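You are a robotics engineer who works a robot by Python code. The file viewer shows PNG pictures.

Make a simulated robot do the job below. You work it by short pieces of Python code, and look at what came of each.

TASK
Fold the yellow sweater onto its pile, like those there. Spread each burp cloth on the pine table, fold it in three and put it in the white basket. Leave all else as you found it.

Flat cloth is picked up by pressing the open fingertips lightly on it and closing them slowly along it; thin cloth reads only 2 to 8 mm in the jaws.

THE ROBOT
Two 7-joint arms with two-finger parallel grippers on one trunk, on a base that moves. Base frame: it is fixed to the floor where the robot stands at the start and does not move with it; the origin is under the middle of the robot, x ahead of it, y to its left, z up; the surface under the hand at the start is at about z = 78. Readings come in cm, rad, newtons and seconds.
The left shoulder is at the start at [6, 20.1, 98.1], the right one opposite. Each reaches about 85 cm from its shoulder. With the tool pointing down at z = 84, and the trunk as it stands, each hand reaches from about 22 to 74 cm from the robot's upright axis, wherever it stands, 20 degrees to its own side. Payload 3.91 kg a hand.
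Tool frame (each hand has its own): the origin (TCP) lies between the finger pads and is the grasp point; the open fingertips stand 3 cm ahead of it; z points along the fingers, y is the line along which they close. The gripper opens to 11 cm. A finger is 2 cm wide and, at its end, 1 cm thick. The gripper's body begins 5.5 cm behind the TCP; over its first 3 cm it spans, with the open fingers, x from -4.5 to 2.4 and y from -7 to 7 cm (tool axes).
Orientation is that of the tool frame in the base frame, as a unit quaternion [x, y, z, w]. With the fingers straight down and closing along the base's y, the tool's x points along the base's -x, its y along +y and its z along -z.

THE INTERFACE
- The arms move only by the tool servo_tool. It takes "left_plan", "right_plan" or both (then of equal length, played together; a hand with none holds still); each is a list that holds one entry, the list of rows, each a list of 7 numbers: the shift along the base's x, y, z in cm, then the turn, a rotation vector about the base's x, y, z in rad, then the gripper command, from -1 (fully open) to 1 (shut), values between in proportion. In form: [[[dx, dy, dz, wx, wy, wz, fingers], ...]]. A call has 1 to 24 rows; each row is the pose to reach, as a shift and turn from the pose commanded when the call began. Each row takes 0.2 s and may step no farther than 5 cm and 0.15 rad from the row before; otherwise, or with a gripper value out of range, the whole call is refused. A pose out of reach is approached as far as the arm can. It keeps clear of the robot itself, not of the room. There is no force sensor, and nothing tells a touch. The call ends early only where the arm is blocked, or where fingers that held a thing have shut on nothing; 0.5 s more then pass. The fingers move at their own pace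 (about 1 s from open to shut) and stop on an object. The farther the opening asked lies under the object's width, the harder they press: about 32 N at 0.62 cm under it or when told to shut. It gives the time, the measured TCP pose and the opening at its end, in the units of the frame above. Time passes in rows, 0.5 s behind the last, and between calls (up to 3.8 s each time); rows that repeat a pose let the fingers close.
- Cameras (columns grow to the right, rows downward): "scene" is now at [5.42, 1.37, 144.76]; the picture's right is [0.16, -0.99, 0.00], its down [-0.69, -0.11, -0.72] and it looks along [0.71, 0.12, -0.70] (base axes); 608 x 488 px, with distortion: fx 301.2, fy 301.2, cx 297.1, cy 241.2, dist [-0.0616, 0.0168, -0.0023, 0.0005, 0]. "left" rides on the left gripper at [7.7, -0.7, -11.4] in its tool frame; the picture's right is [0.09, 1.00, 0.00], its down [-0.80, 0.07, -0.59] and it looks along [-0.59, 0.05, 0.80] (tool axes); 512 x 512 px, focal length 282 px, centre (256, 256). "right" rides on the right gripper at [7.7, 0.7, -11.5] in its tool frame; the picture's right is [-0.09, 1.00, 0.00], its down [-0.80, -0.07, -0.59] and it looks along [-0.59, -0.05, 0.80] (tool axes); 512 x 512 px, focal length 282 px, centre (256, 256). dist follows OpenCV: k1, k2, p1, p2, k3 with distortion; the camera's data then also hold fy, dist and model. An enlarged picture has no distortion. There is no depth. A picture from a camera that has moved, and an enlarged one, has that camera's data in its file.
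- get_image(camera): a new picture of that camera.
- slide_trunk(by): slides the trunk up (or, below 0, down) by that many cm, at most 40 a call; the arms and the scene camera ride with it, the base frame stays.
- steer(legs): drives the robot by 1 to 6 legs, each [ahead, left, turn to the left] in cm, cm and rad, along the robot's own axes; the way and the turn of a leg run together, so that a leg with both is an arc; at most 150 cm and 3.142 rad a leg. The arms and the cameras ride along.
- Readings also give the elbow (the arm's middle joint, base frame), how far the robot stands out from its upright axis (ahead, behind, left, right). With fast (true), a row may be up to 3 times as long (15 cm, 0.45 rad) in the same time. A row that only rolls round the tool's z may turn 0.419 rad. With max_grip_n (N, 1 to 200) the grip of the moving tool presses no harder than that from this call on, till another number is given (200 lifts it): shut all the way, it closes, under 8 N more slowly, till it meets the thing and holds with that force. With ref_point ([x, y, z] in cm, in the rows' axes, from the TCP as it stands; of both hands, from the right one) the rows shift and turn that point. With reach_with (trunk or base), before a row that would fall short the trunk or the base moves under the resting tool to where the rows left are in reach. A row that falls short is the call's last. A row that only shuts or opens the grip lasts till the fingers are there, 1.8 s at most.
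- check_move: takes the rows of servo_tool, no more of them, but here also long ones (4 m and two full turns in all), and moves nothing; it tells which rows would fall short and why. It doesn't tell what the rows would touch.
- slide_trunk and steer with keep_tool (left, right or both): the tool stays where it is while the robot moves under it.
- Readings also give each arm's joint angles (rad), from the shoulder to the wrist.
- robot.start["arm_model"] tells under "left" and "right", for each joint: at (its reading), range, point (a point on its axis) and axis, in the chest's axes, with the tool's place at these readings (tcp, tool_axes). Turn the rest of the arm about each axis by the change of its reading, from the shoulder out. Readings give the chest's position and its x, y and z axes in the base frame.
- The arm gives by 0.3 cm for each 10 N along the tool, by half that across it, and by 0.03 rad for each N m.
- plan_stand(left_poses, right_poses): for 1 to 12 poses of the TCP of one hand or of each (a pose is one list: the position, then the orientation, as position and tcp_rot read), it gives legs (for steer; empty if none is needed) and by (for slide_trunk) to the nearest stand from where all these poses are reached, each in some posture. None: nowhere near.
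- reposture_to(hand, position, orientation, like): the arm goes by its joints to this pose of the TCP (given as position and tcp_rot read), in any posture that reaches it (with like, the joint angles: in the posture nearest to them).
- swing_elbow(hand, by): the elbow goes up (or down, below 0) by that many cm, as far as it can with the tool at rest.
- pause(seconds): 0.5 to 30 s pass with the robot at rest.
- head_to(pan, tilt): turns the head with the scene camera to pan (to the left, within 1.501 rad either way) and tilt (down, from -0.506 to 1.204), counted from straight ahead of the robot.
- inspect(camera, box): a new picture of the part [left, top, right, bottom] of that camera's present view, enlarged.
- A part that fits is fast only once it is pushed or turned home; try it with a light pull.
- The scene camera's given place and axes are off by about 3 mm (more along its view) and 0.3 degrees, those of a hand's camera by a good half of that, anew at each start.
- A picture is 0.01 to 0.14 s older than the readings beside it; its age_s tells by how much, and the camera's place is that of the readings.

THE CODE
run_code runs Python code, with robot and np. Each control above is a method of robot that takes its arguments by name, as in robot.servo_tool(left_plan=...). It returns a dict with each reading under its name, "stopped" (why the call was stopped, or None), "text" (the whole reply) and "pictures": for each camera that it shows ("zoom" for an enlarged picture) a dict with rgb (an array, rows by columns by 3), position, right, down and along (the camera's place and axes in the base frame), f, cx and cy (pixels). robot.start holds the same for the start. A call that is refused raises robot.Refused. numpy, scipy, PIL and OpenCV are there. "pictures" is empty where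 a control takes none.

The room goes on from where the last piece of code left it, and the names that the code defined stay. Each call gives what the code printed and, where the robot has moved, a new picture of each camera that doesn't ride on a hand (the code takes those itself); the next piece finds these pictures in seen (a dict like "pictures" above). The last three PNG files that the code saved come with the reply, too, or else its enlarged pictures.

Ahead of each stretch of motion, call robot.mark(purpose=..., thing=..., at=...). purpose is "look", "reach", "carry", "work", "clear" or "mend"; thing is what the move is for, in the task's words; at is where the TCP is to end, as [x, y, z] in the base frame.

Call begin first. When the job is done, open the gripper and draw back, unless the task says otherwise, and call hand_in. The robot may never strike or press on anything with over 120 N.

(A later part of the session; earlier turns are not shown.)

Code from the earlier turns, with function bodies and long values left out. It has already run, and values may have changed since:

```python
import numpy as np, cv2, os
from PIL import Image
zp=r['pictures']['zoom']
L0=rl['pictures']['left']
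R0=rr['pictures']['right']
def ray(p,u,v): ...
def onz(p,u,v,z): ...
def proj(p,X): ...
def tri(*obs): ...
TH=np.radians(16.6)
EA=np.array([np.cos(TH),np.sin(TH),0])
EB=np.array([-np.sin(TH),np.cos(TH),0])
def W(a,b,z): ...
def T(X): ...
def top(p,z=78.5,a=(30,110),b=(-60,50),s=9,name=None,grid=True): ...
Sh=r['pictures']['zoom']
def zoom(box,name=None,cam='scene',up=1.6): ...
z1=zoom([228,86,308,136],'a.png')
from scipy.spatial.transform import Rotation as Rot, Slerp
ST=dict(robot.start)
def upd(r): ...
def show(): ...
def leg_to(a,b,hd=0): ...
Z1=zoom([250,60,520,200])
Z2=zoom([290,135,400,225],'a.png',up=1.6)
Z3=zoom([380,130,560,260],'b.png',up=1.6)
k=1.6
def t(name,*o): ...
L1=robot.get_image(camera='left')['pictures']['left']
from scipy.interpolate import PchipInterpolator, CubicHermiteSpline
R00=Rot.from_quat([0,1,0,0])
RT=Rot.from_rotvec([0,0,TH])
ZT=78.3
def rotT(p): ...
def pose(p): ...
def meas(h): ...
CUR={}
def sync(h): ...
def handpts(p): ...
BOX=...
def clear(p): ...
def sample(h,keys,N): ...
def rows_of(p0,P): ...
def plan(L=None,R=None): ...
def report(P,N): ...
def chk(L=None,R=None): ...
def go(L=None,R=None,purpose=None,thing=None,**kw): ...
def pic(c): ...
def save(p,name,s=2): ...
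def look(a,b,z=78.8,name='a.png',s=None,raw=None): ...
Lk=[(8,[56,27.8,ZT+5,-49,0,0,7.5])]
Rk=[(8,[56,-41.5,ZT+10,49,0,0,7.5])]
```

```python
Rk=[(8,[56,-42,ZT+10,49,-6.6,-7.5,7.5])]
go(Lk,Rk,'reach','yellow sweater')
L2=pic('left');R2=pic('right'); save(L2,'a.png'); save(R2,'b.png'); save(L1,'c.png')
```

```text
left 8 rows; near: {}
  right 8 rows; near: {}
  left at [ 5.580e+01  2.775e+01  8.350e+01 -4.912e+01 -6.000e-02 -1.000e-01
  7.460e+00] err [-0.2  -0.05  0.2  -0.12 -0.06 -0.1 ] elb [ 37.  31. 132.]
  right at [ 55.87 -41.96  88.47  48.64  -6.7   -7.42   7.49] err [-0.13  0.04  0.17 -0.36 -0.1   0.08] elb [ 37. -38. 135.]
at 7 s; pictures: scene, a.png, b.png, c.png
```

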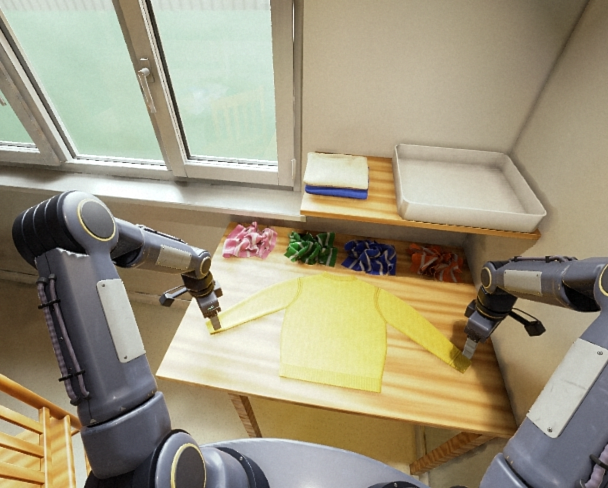

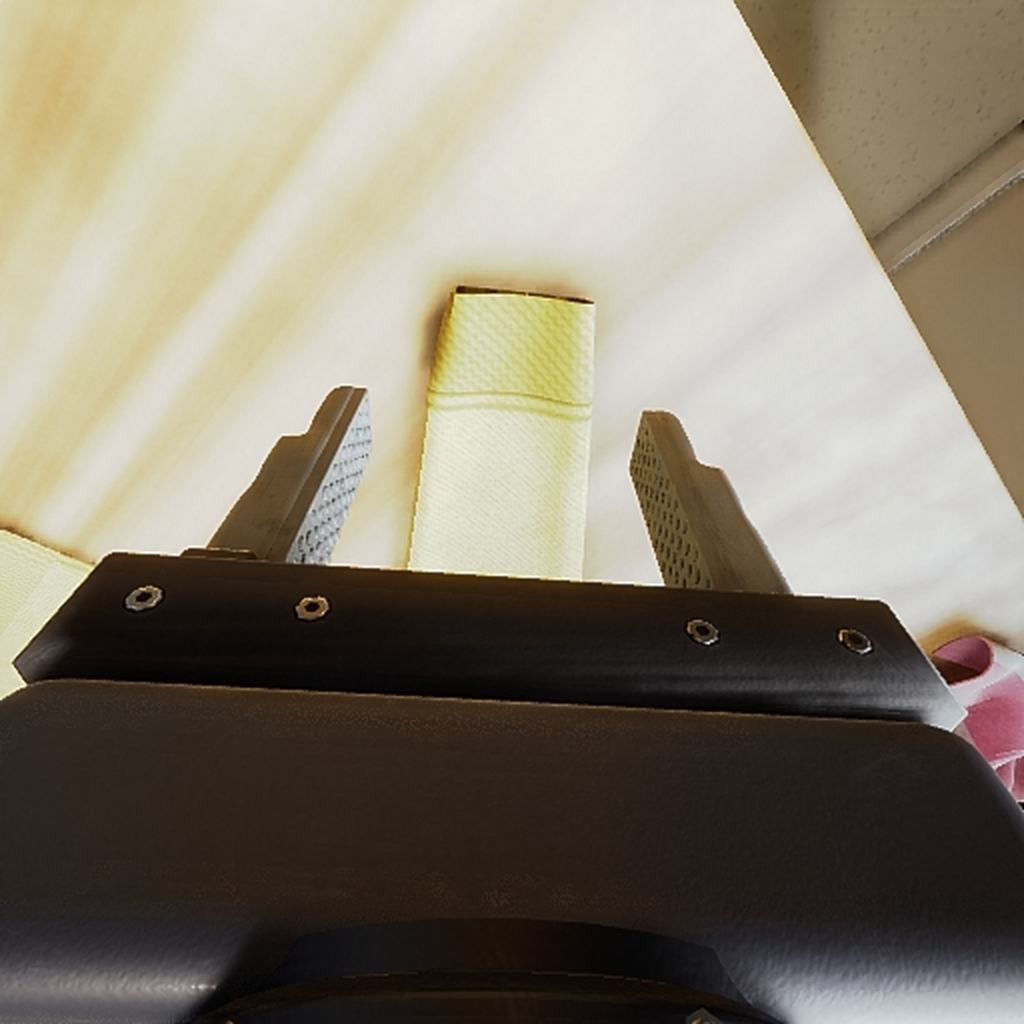

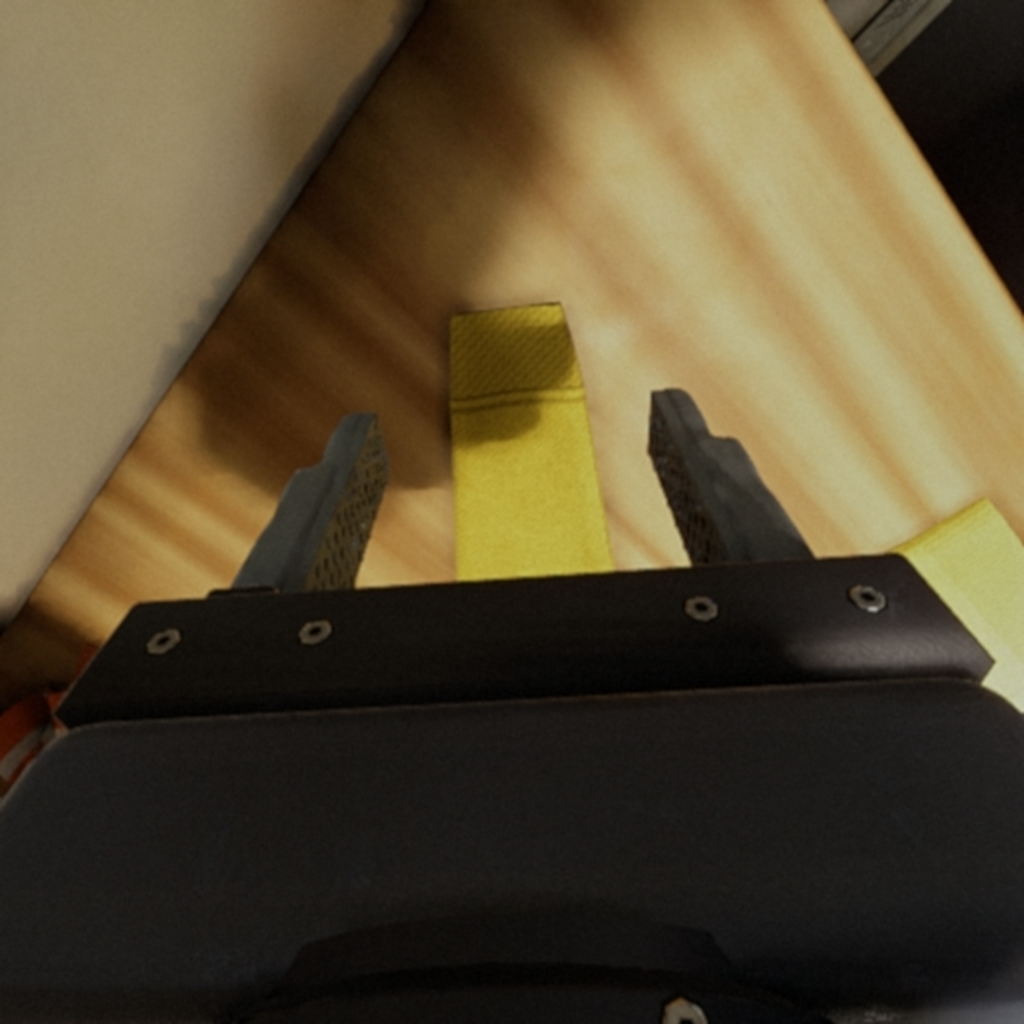

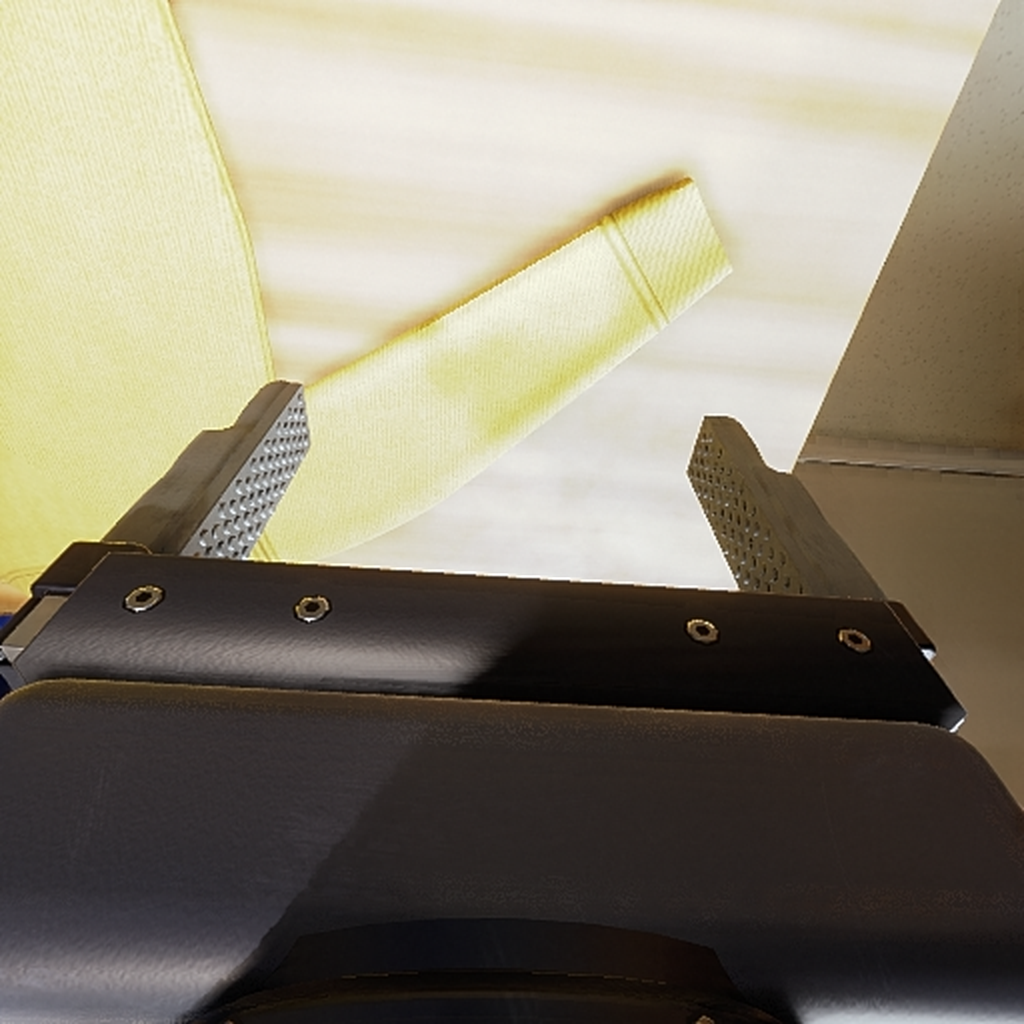

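```python
np.set_printoptions(suppress=True,precision=2,linewidth=160)
t('cuffL low',(L0,896/2,171/2),(L1,691/2,177/2),(L2,457/2,286/2))
t('cuffL up',(L0,951/2,243/2),(L1,733/2,270/2),(L2,594/2,302/2))
t('cuffR low',(R0,364/2,423/2),(R2,560/2,302/2))
t('cuffR up',(R0,353/2,477/2),(R2,450/2,316/2))
t('hemR',(R0,651/2,149/2),(R2,987/2,498/2))
def overlay(p,h,name):
    im=p['rgb'].copy(); X,r=handpts(CUR[h])
    for x,rr in zip(X,r):
        w=W(*x); u,v=proj(p,w); d=(w-p['position'])@p['along']; cv2.circle(im,(int(u),int(v)),max(2,int(rr*p['f']/d)),(255,0,0),1)
    Image.fromarray(im).resize((972,777)).save(name)
overlay(zoom([140,230,260,350]),'left','a.png'); overlay(zoom([440,245,570,380]),'right','b.png')
Z4=zoom([380,130,560,260],'c.png')
```

```text
cuffL low [52.87 28.23 78.24] [0.06, 0.06, 0.01]
cuffL up [56.44 31.24 78.46] [0.05, 0.08, 0.03]
cuffR low [ 52.85 -42.18  78.59] [0.05, 0.05]
cuffR up [ 56.49 -45.19  78.47] [0.0, 0.0]
hemR [ 44.55 -20.27  78.27] [0.04, 0.04]
at 7 s; pictures: a.png, b.png, c.png
```

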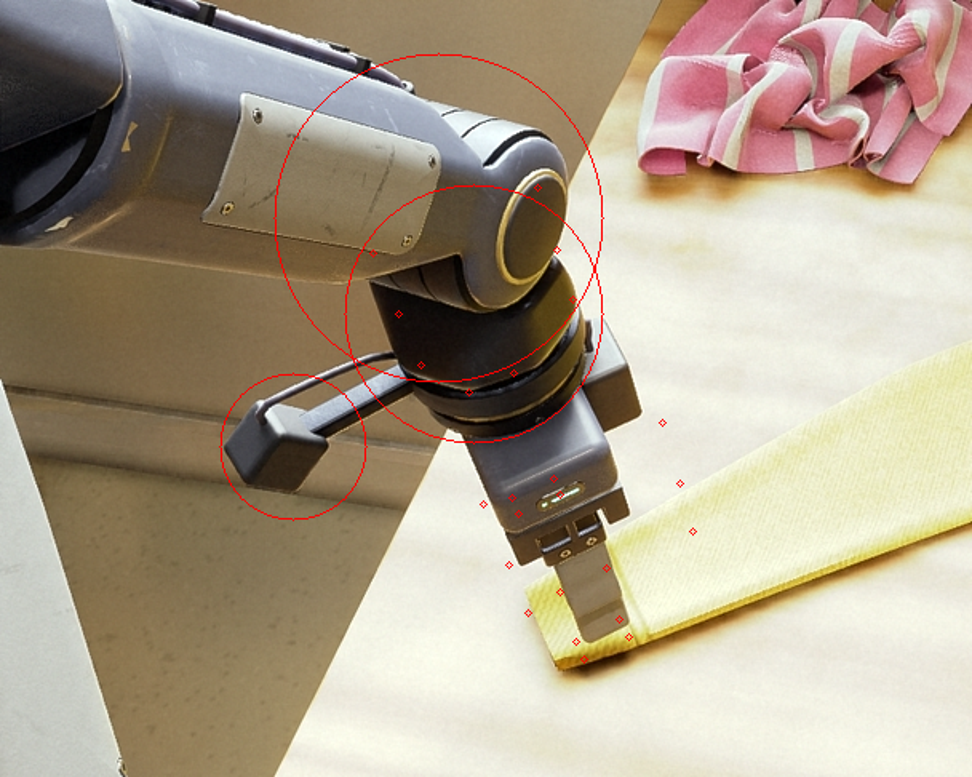

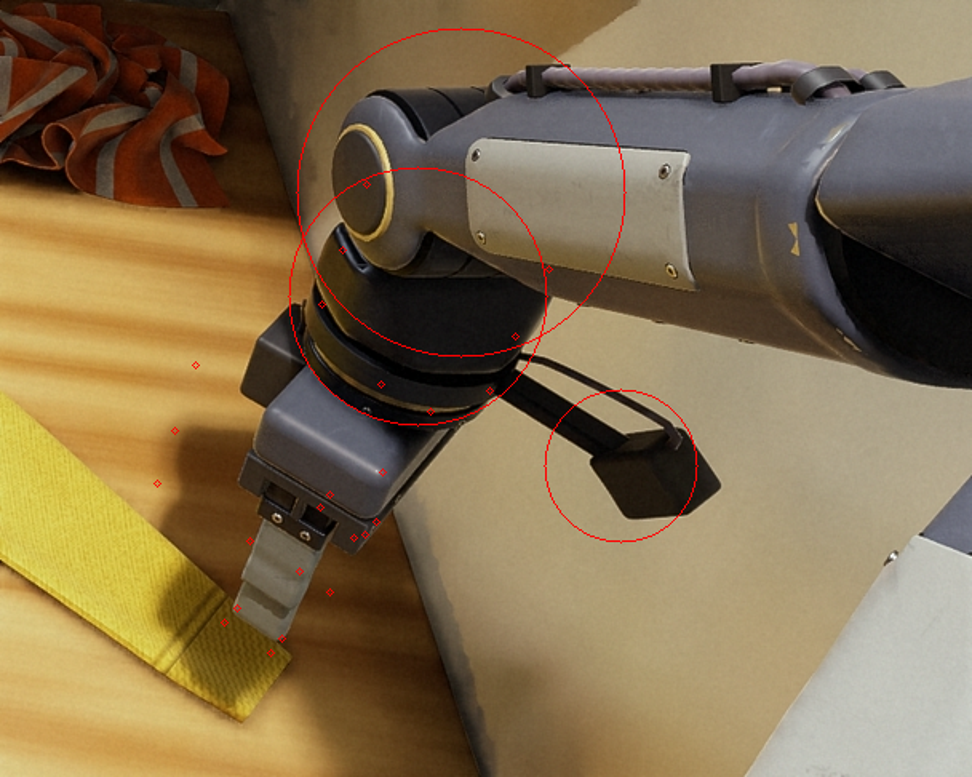

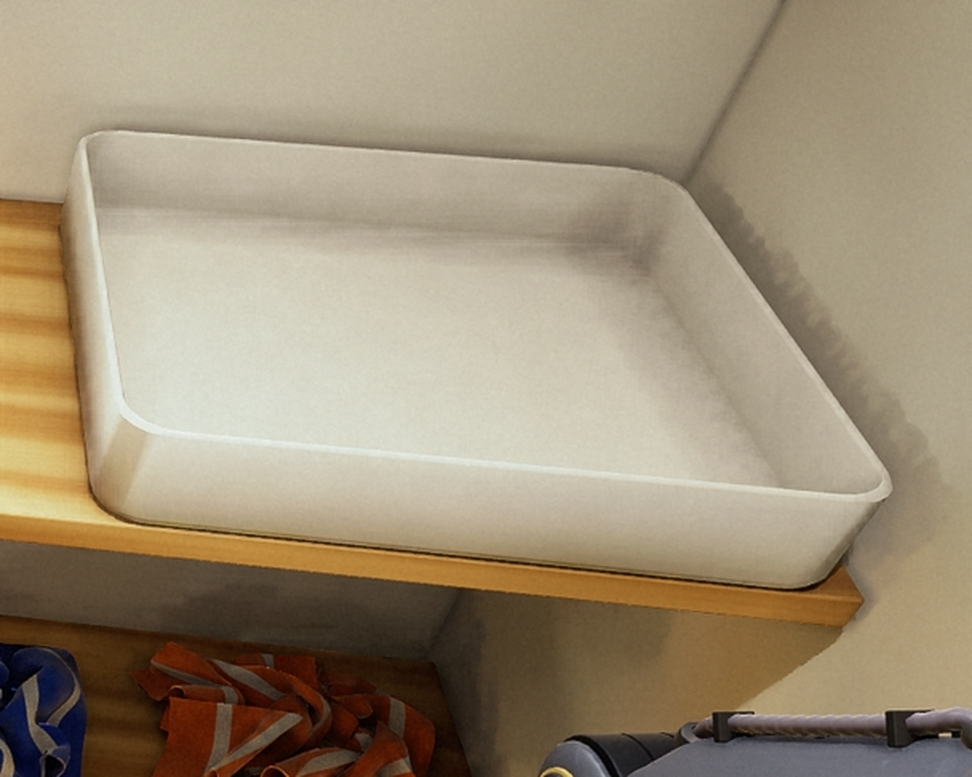

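```python
def handpts(p):
    w=p[6]/2; P=[]
    for s in(-1,1):
        for x in(-1,1):
            P+= [[x,s*w,3,0],[x,s*(w+1),3,0],[x,s*(w+1.7),-4,0]]
        for x in(-2.6,2.6):
            for z in(-5.5,-11): P.append([x,s*7,z,0])
        P+=[[-4.8,s*2.5,-7,0],[-4.8,s*2.5,-11,0]]
    P+=[[8.5,0,-12.3,2.8],[0,0,-15,4.6],[0,0,-20.5,5.8]]
    P=np.array(P,float); R=rotT(p); return np.array(p[:3])+R.apply(P[:,:3]-[0,0,3]),P[:,3]
ZT=78.0
sync('left');sync('right')
go([(3,[56,28.2,78.8,-49,0,0,7.5]),(6,[56,28.2,77.8])],None,'reach','yellow sweater')
save(pic('left'),'a.png'); zoom([190,305,240,345],'b.png');
```

```text
left 6 rows; near: {'table': -0.2}
  left at [ 56.02  28.26  78.01 -49.12   0.     0.     7.46] err [ 0.02  0.06  0.21 -0.12  0.    0.  ] elb [ 40.  31. 128.]
at 8 s; pictures: scene, a.png, b.png
```

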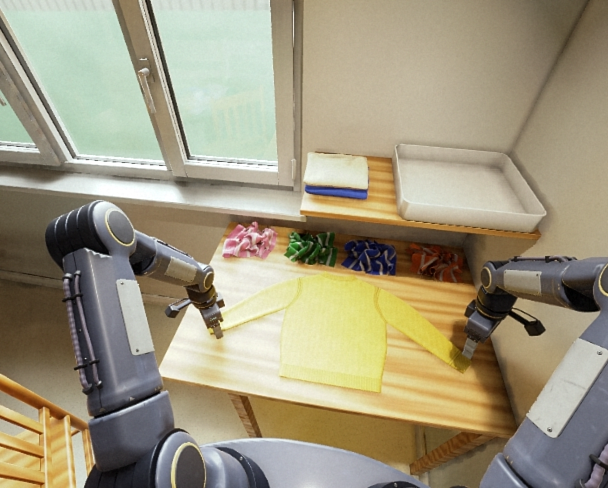

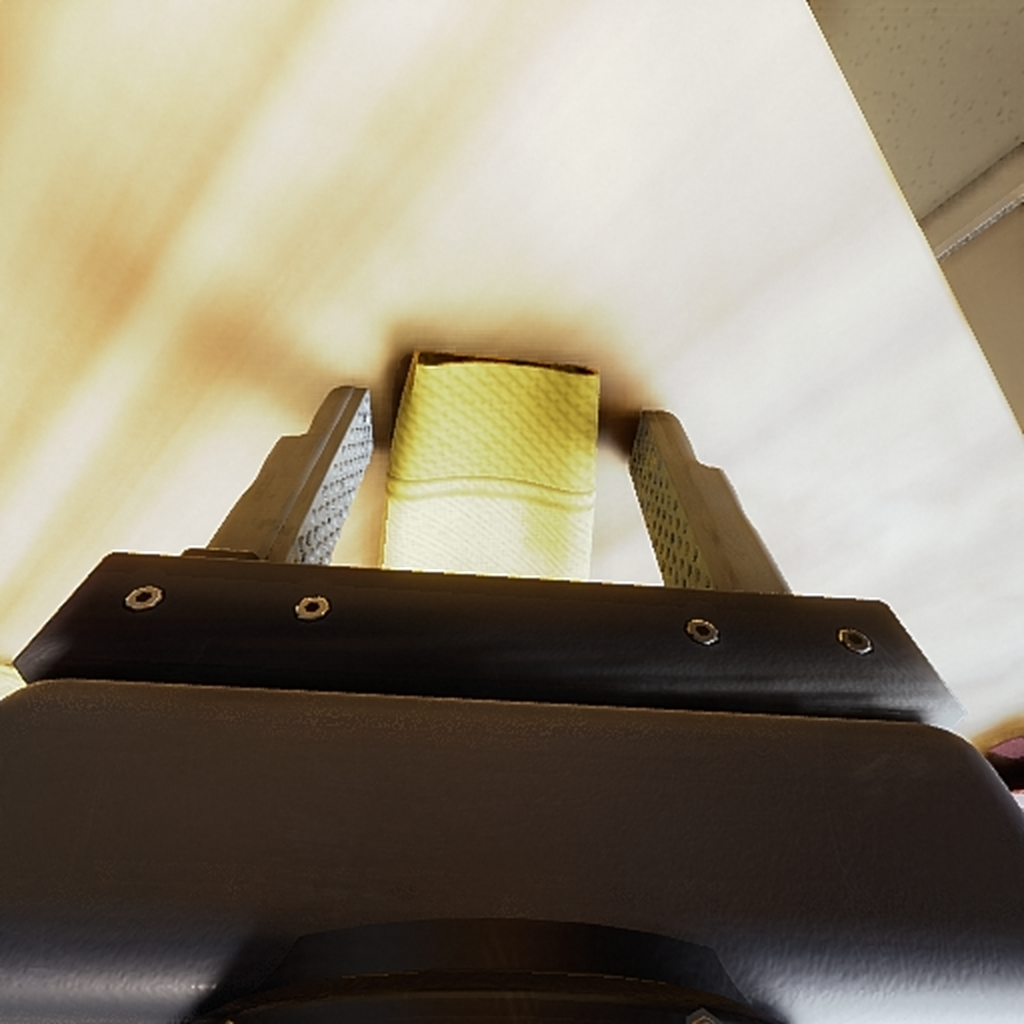

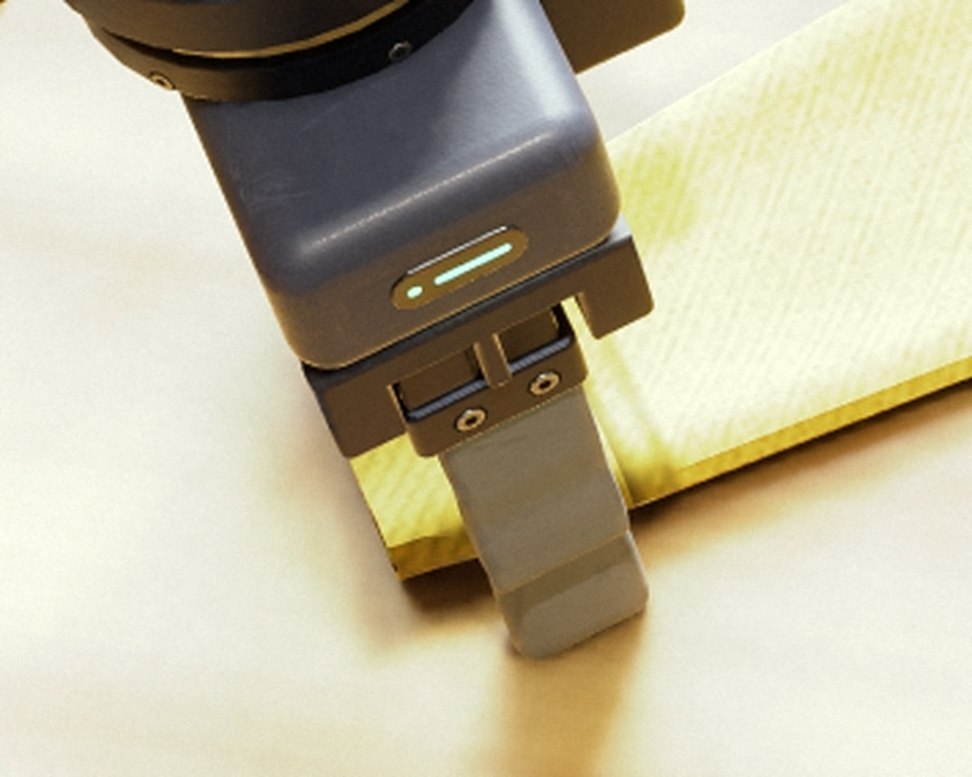

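```python
N=None
go([(1,[N,N,77.95,N,N,N,6.3]),(8,[N,N,77.95,N,N,N,0]),(10,[N,N,77.95,N,N,N,0]),(13,[55.5,25,85]),(17,[55,13,96,-35])],None,'work','yellow sweater')
save(pic('left'),'a.png'); zoom([190,250,400,400],'b.png');
```

```text
left 17 rows; near: {'table': -0.0}
  left at [ 55.02  12.99  95.99 -35.24   0.05   0.1    0.53] err [ 0.02 -0.01 -0.01 -0.24  0.05  0.1 ] elb [ 33.  23. 140.]
at 14 s; pictures: scene, a.png, b.png
```

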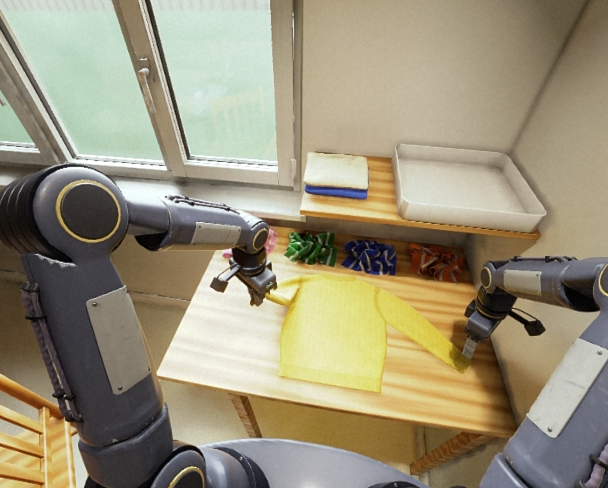

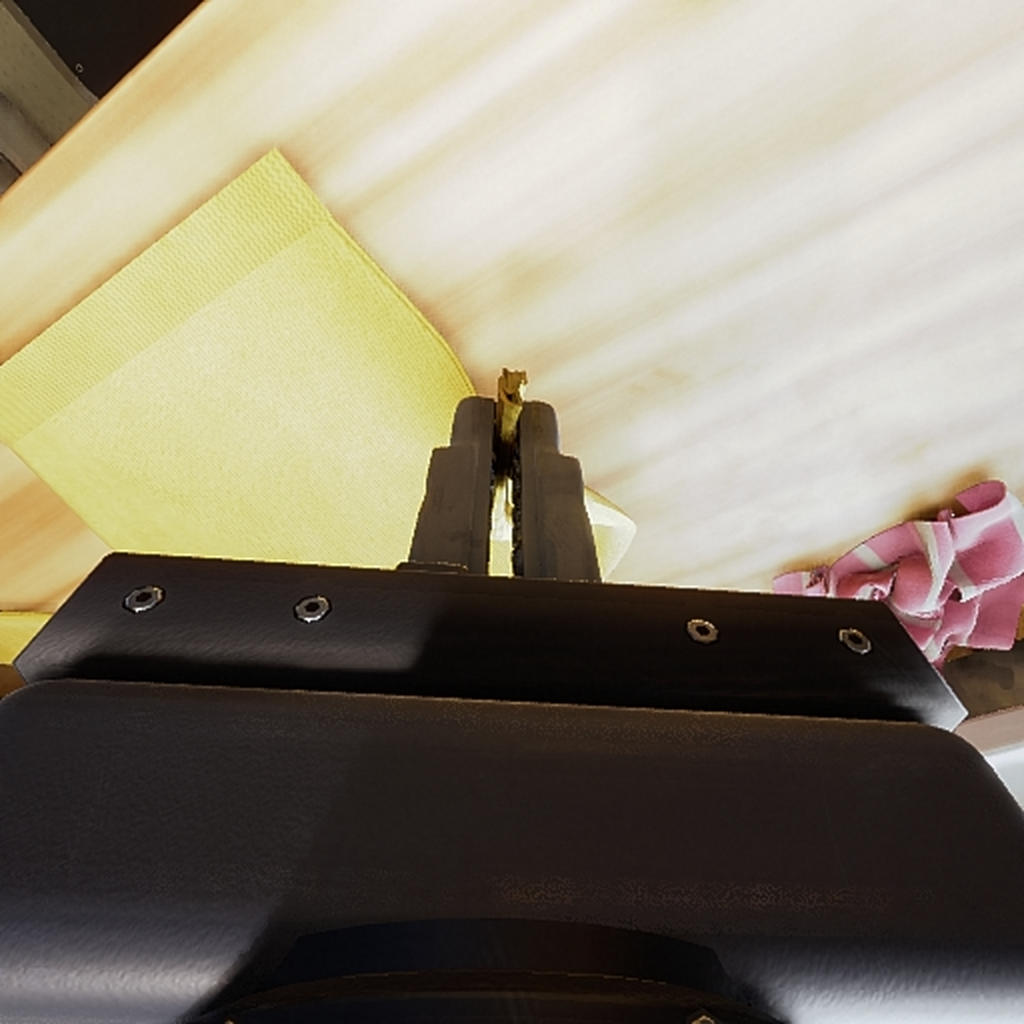

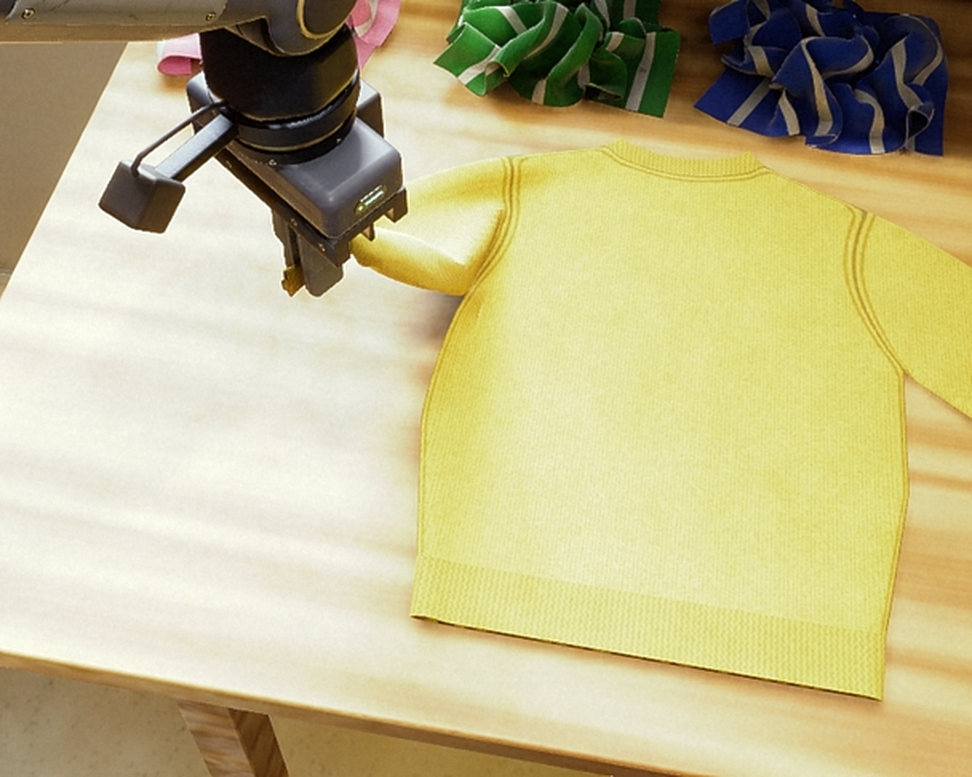

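```python
go([(3,[56,2,98,-12]),(6,[57,-10,96,10]),(10,[57,-20,89,25])],None,'work','yellow sweater')
save(pic('left'),'c.png'); look((40,88),(-35,20),name='a.png',raw='b.png');
```

```text
left 10 rows; near: {}
  hands apart 7.3
  left at [ 57.04 -19.95  88.96  24.98   0.23   0.02   0.49] err [ 0.04  0.05 -0.04 -0.02  0.23  0.02] elb [ 39.  -1. 130.]
at 17 s; pictures: scene, c.png, b.png, a.png
```

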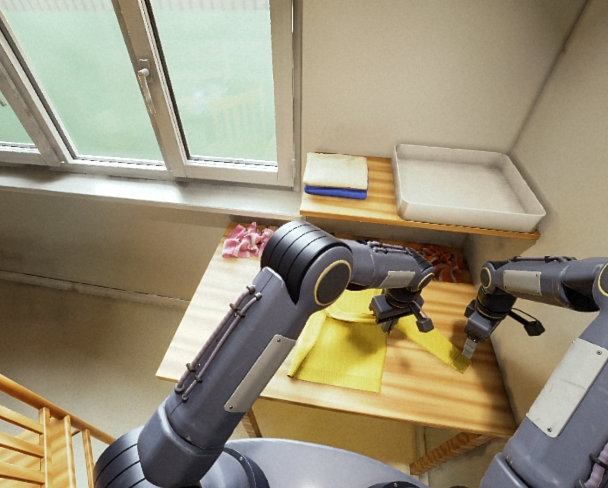

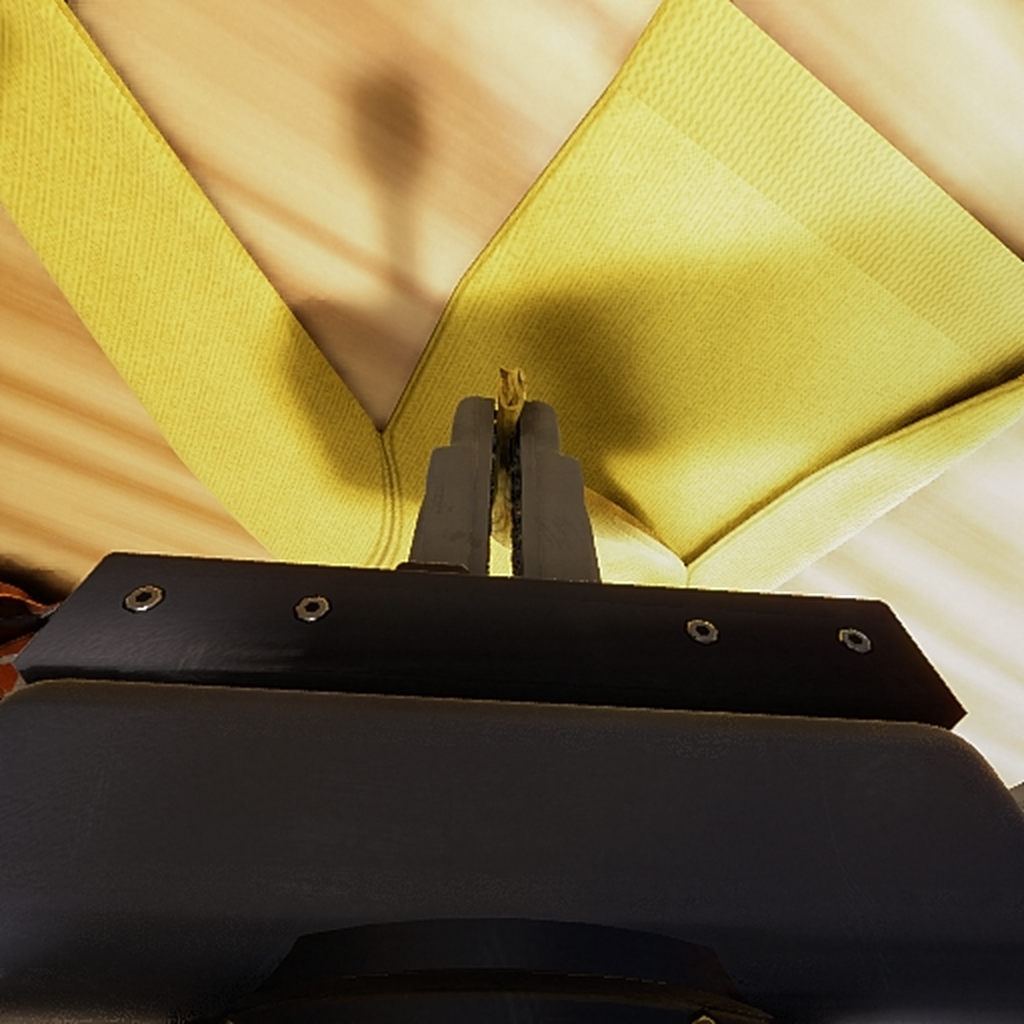

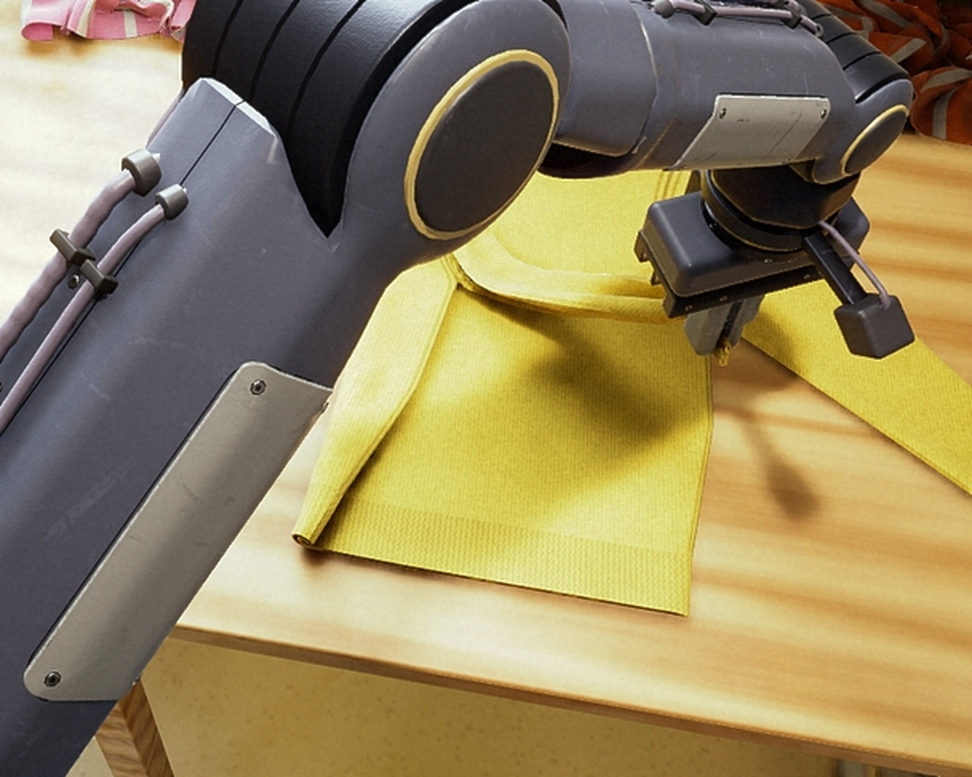

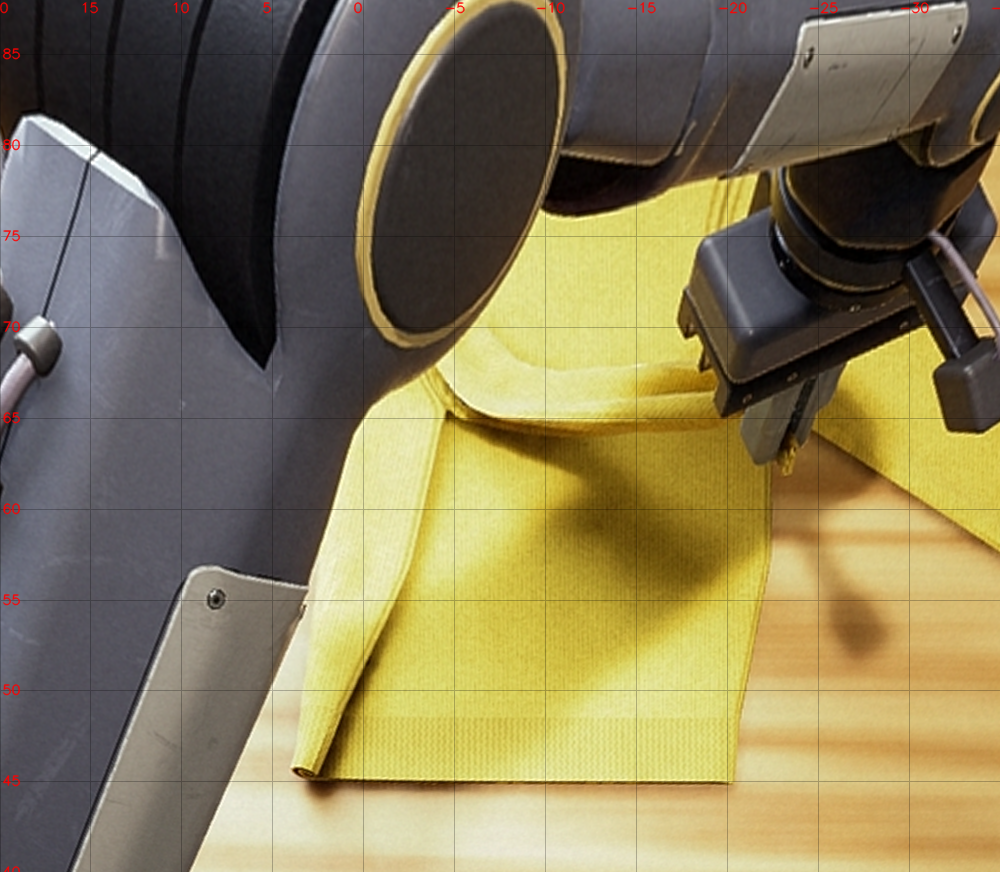

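```python
top(pic('left'),79.2,(40,88),(-35,20),18,'a.png'); save(pic('right'),'b.png');
```

```text
at 17 s; pictures: a.png, b.png
```

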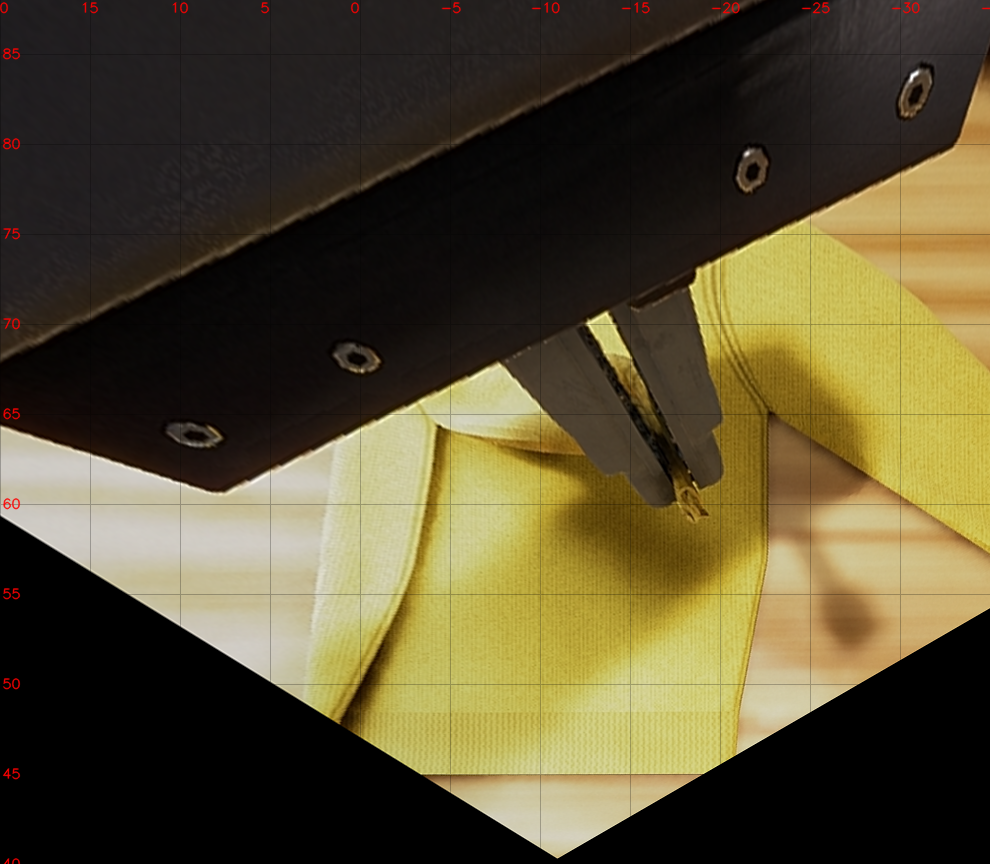

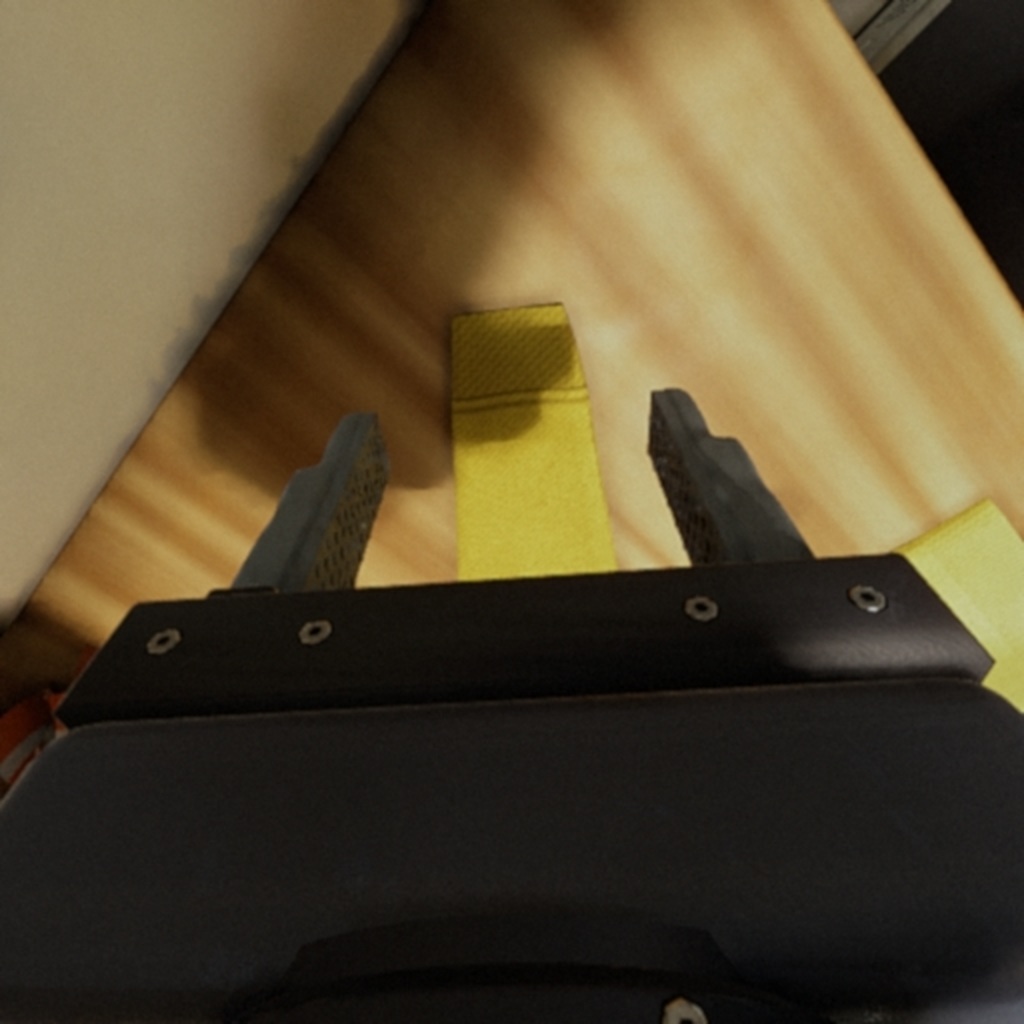

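```python
go([(3,[58,-21.5,85,25]),(7,[53,-13,86,15]),(11,[49,-5,82,0]),(13,[48.5,-4,80,0])],None,'work','yellow sweater')
save(pic('left'),'c.png'); look((40,88),(-35,20),name='a.png',raw='b.png');
```

```text
left 13 rows; near: {'table': 2.0}
  hands apart 6.1
  left at [48.54 -3.91 79.97  0.08  0.13  0.1   0.49] err [ 0.04  0.09 -0.03  0.08  0.13  0.1 ] elb [ 41.   6. 132.]
at 20 s; pictures: scene, c.png, b.png, a.png
```

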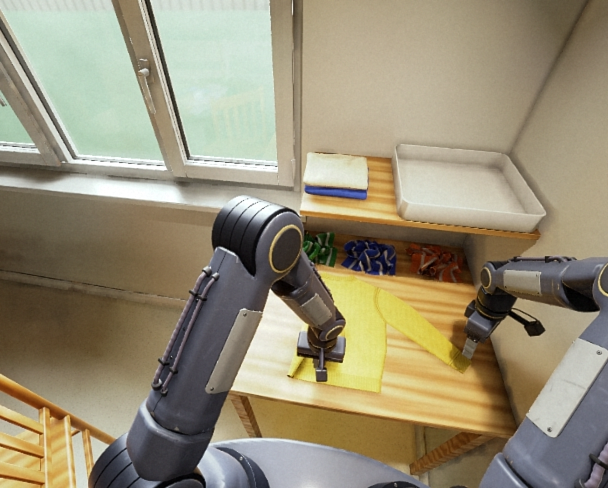

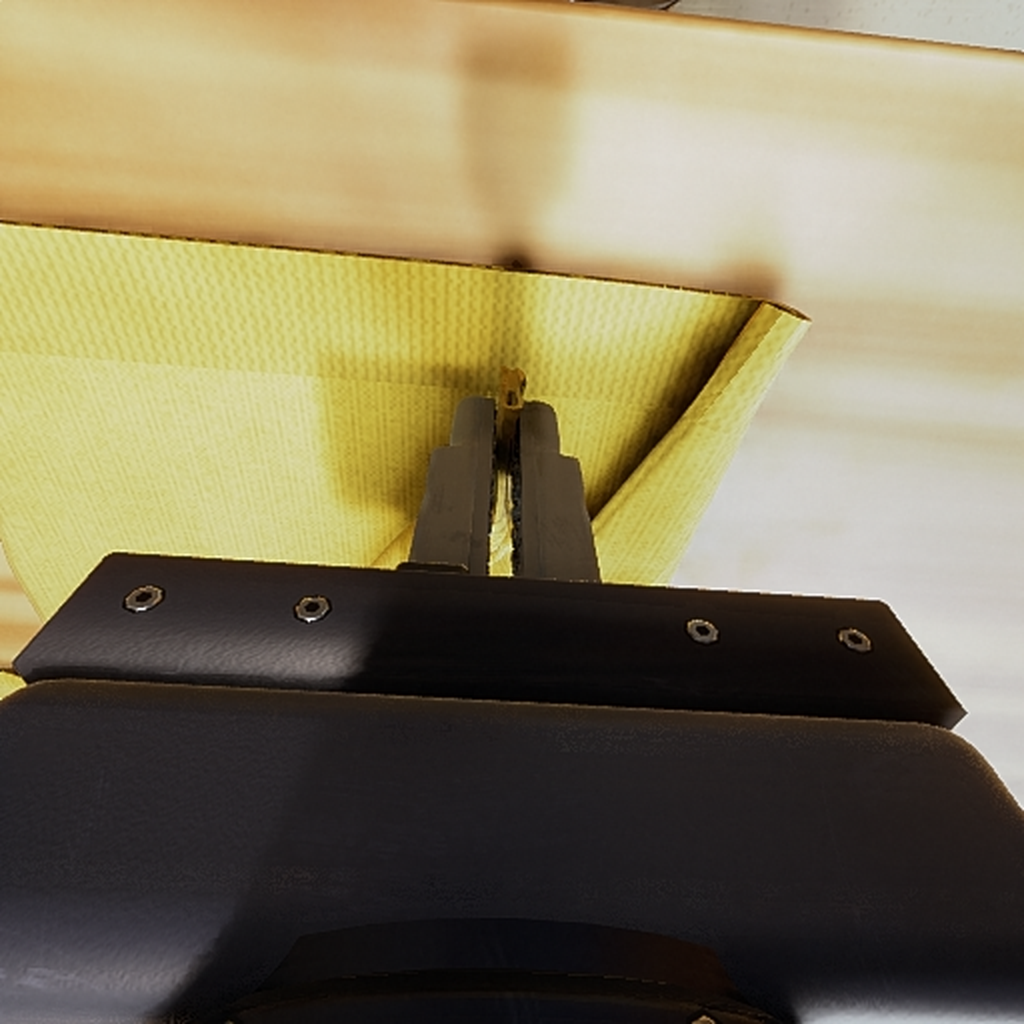

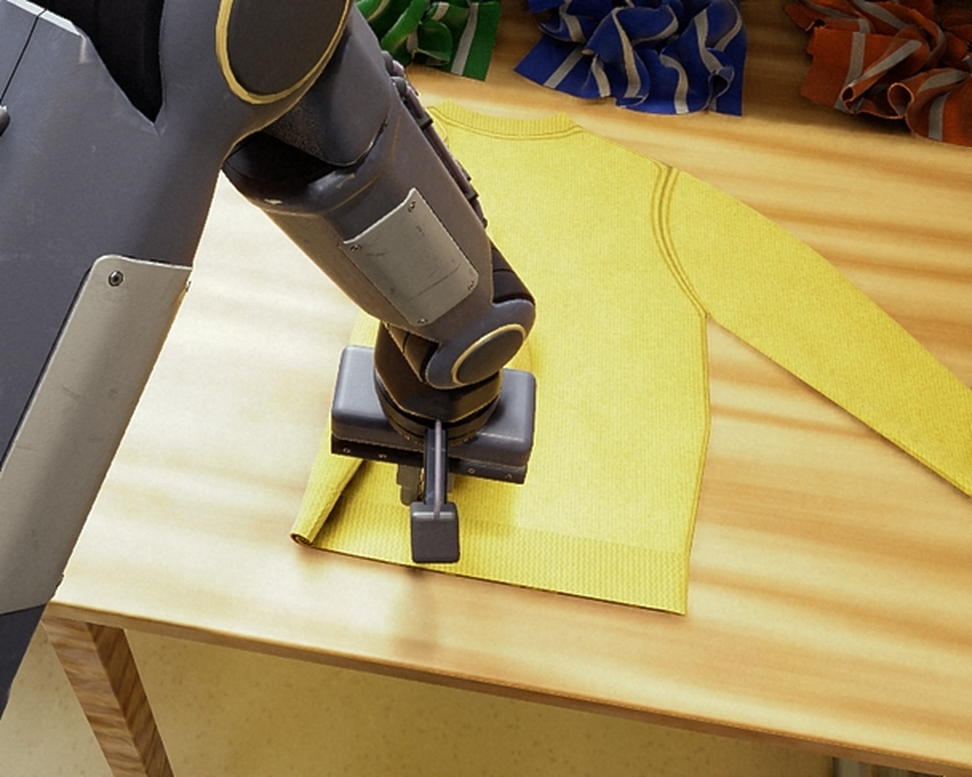

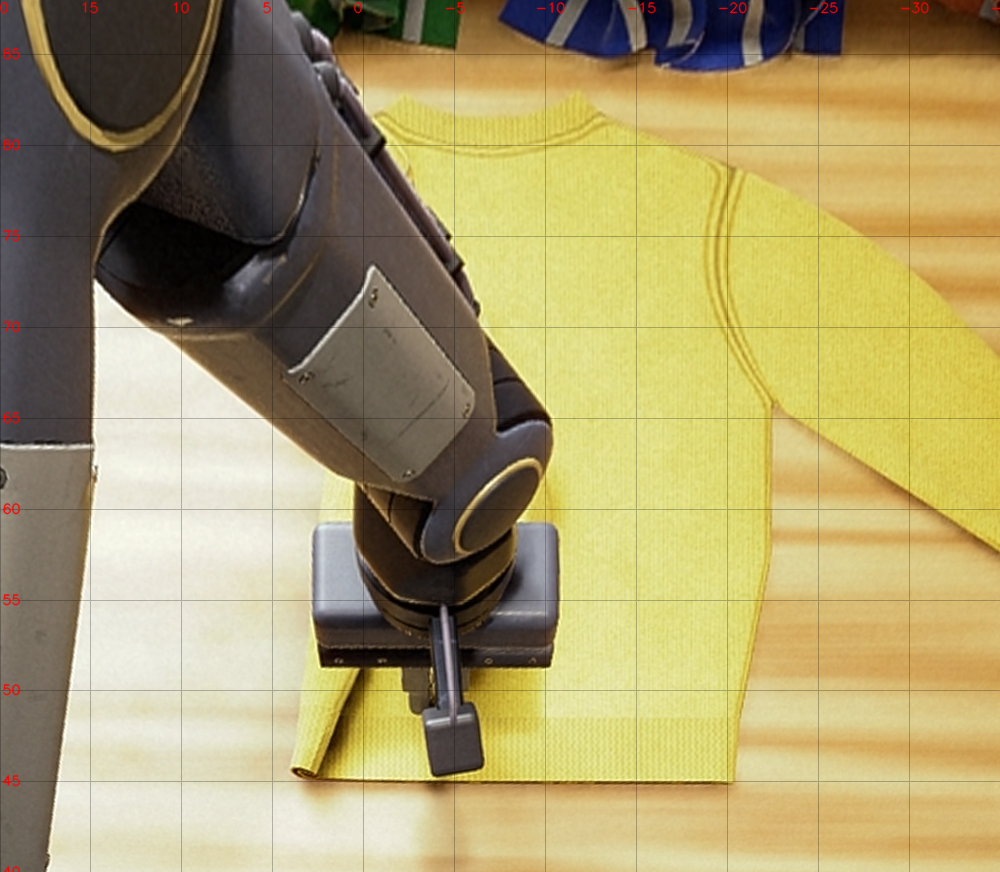

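```python
go([(2,[48.3,-4,79.6,0,N,N,3]),(3,[48.3,-4,80,0,N,N,5]),(5,[47.5,-2,87,0]),(13,[48,26,92,-20])],
   [(6,[56,-42.1,86,49,-6,-7,7.5]),(11,[56.1,-42.3,79.2,49,-3.3,-3.8,7.5]),(13,[56.1,-42.3,78.0,49,-3.3,-3.8,7.5])],'clear','yellow sweater')
save(pic('right'),'c.png'); look((40,88),(-35,20),name='a.png',raw='b.png');
```

```text
left 13 rows; near: {'table': 1.6}
  right 13 rows; near: {'wallR': 2.5, 'table': -0.1}
  left at [ 48.07  26.06  91.85 -19.92  -0.14  -0.07   5.  ] err [ 0.07  0.06 -0.15  0.08 -0.14 -0.07] elb [ 29.  28. 140.]
  right at [ 56.1  -42.32  78.06  49.22  -3.37  -3.97   7.53] err [-0.   -0.02  0.06  0.22 -0.07 -0.17] elb [ 41. -40. 128.]
at 24 s; pictures: scene, c.png, b.png, a.png
```

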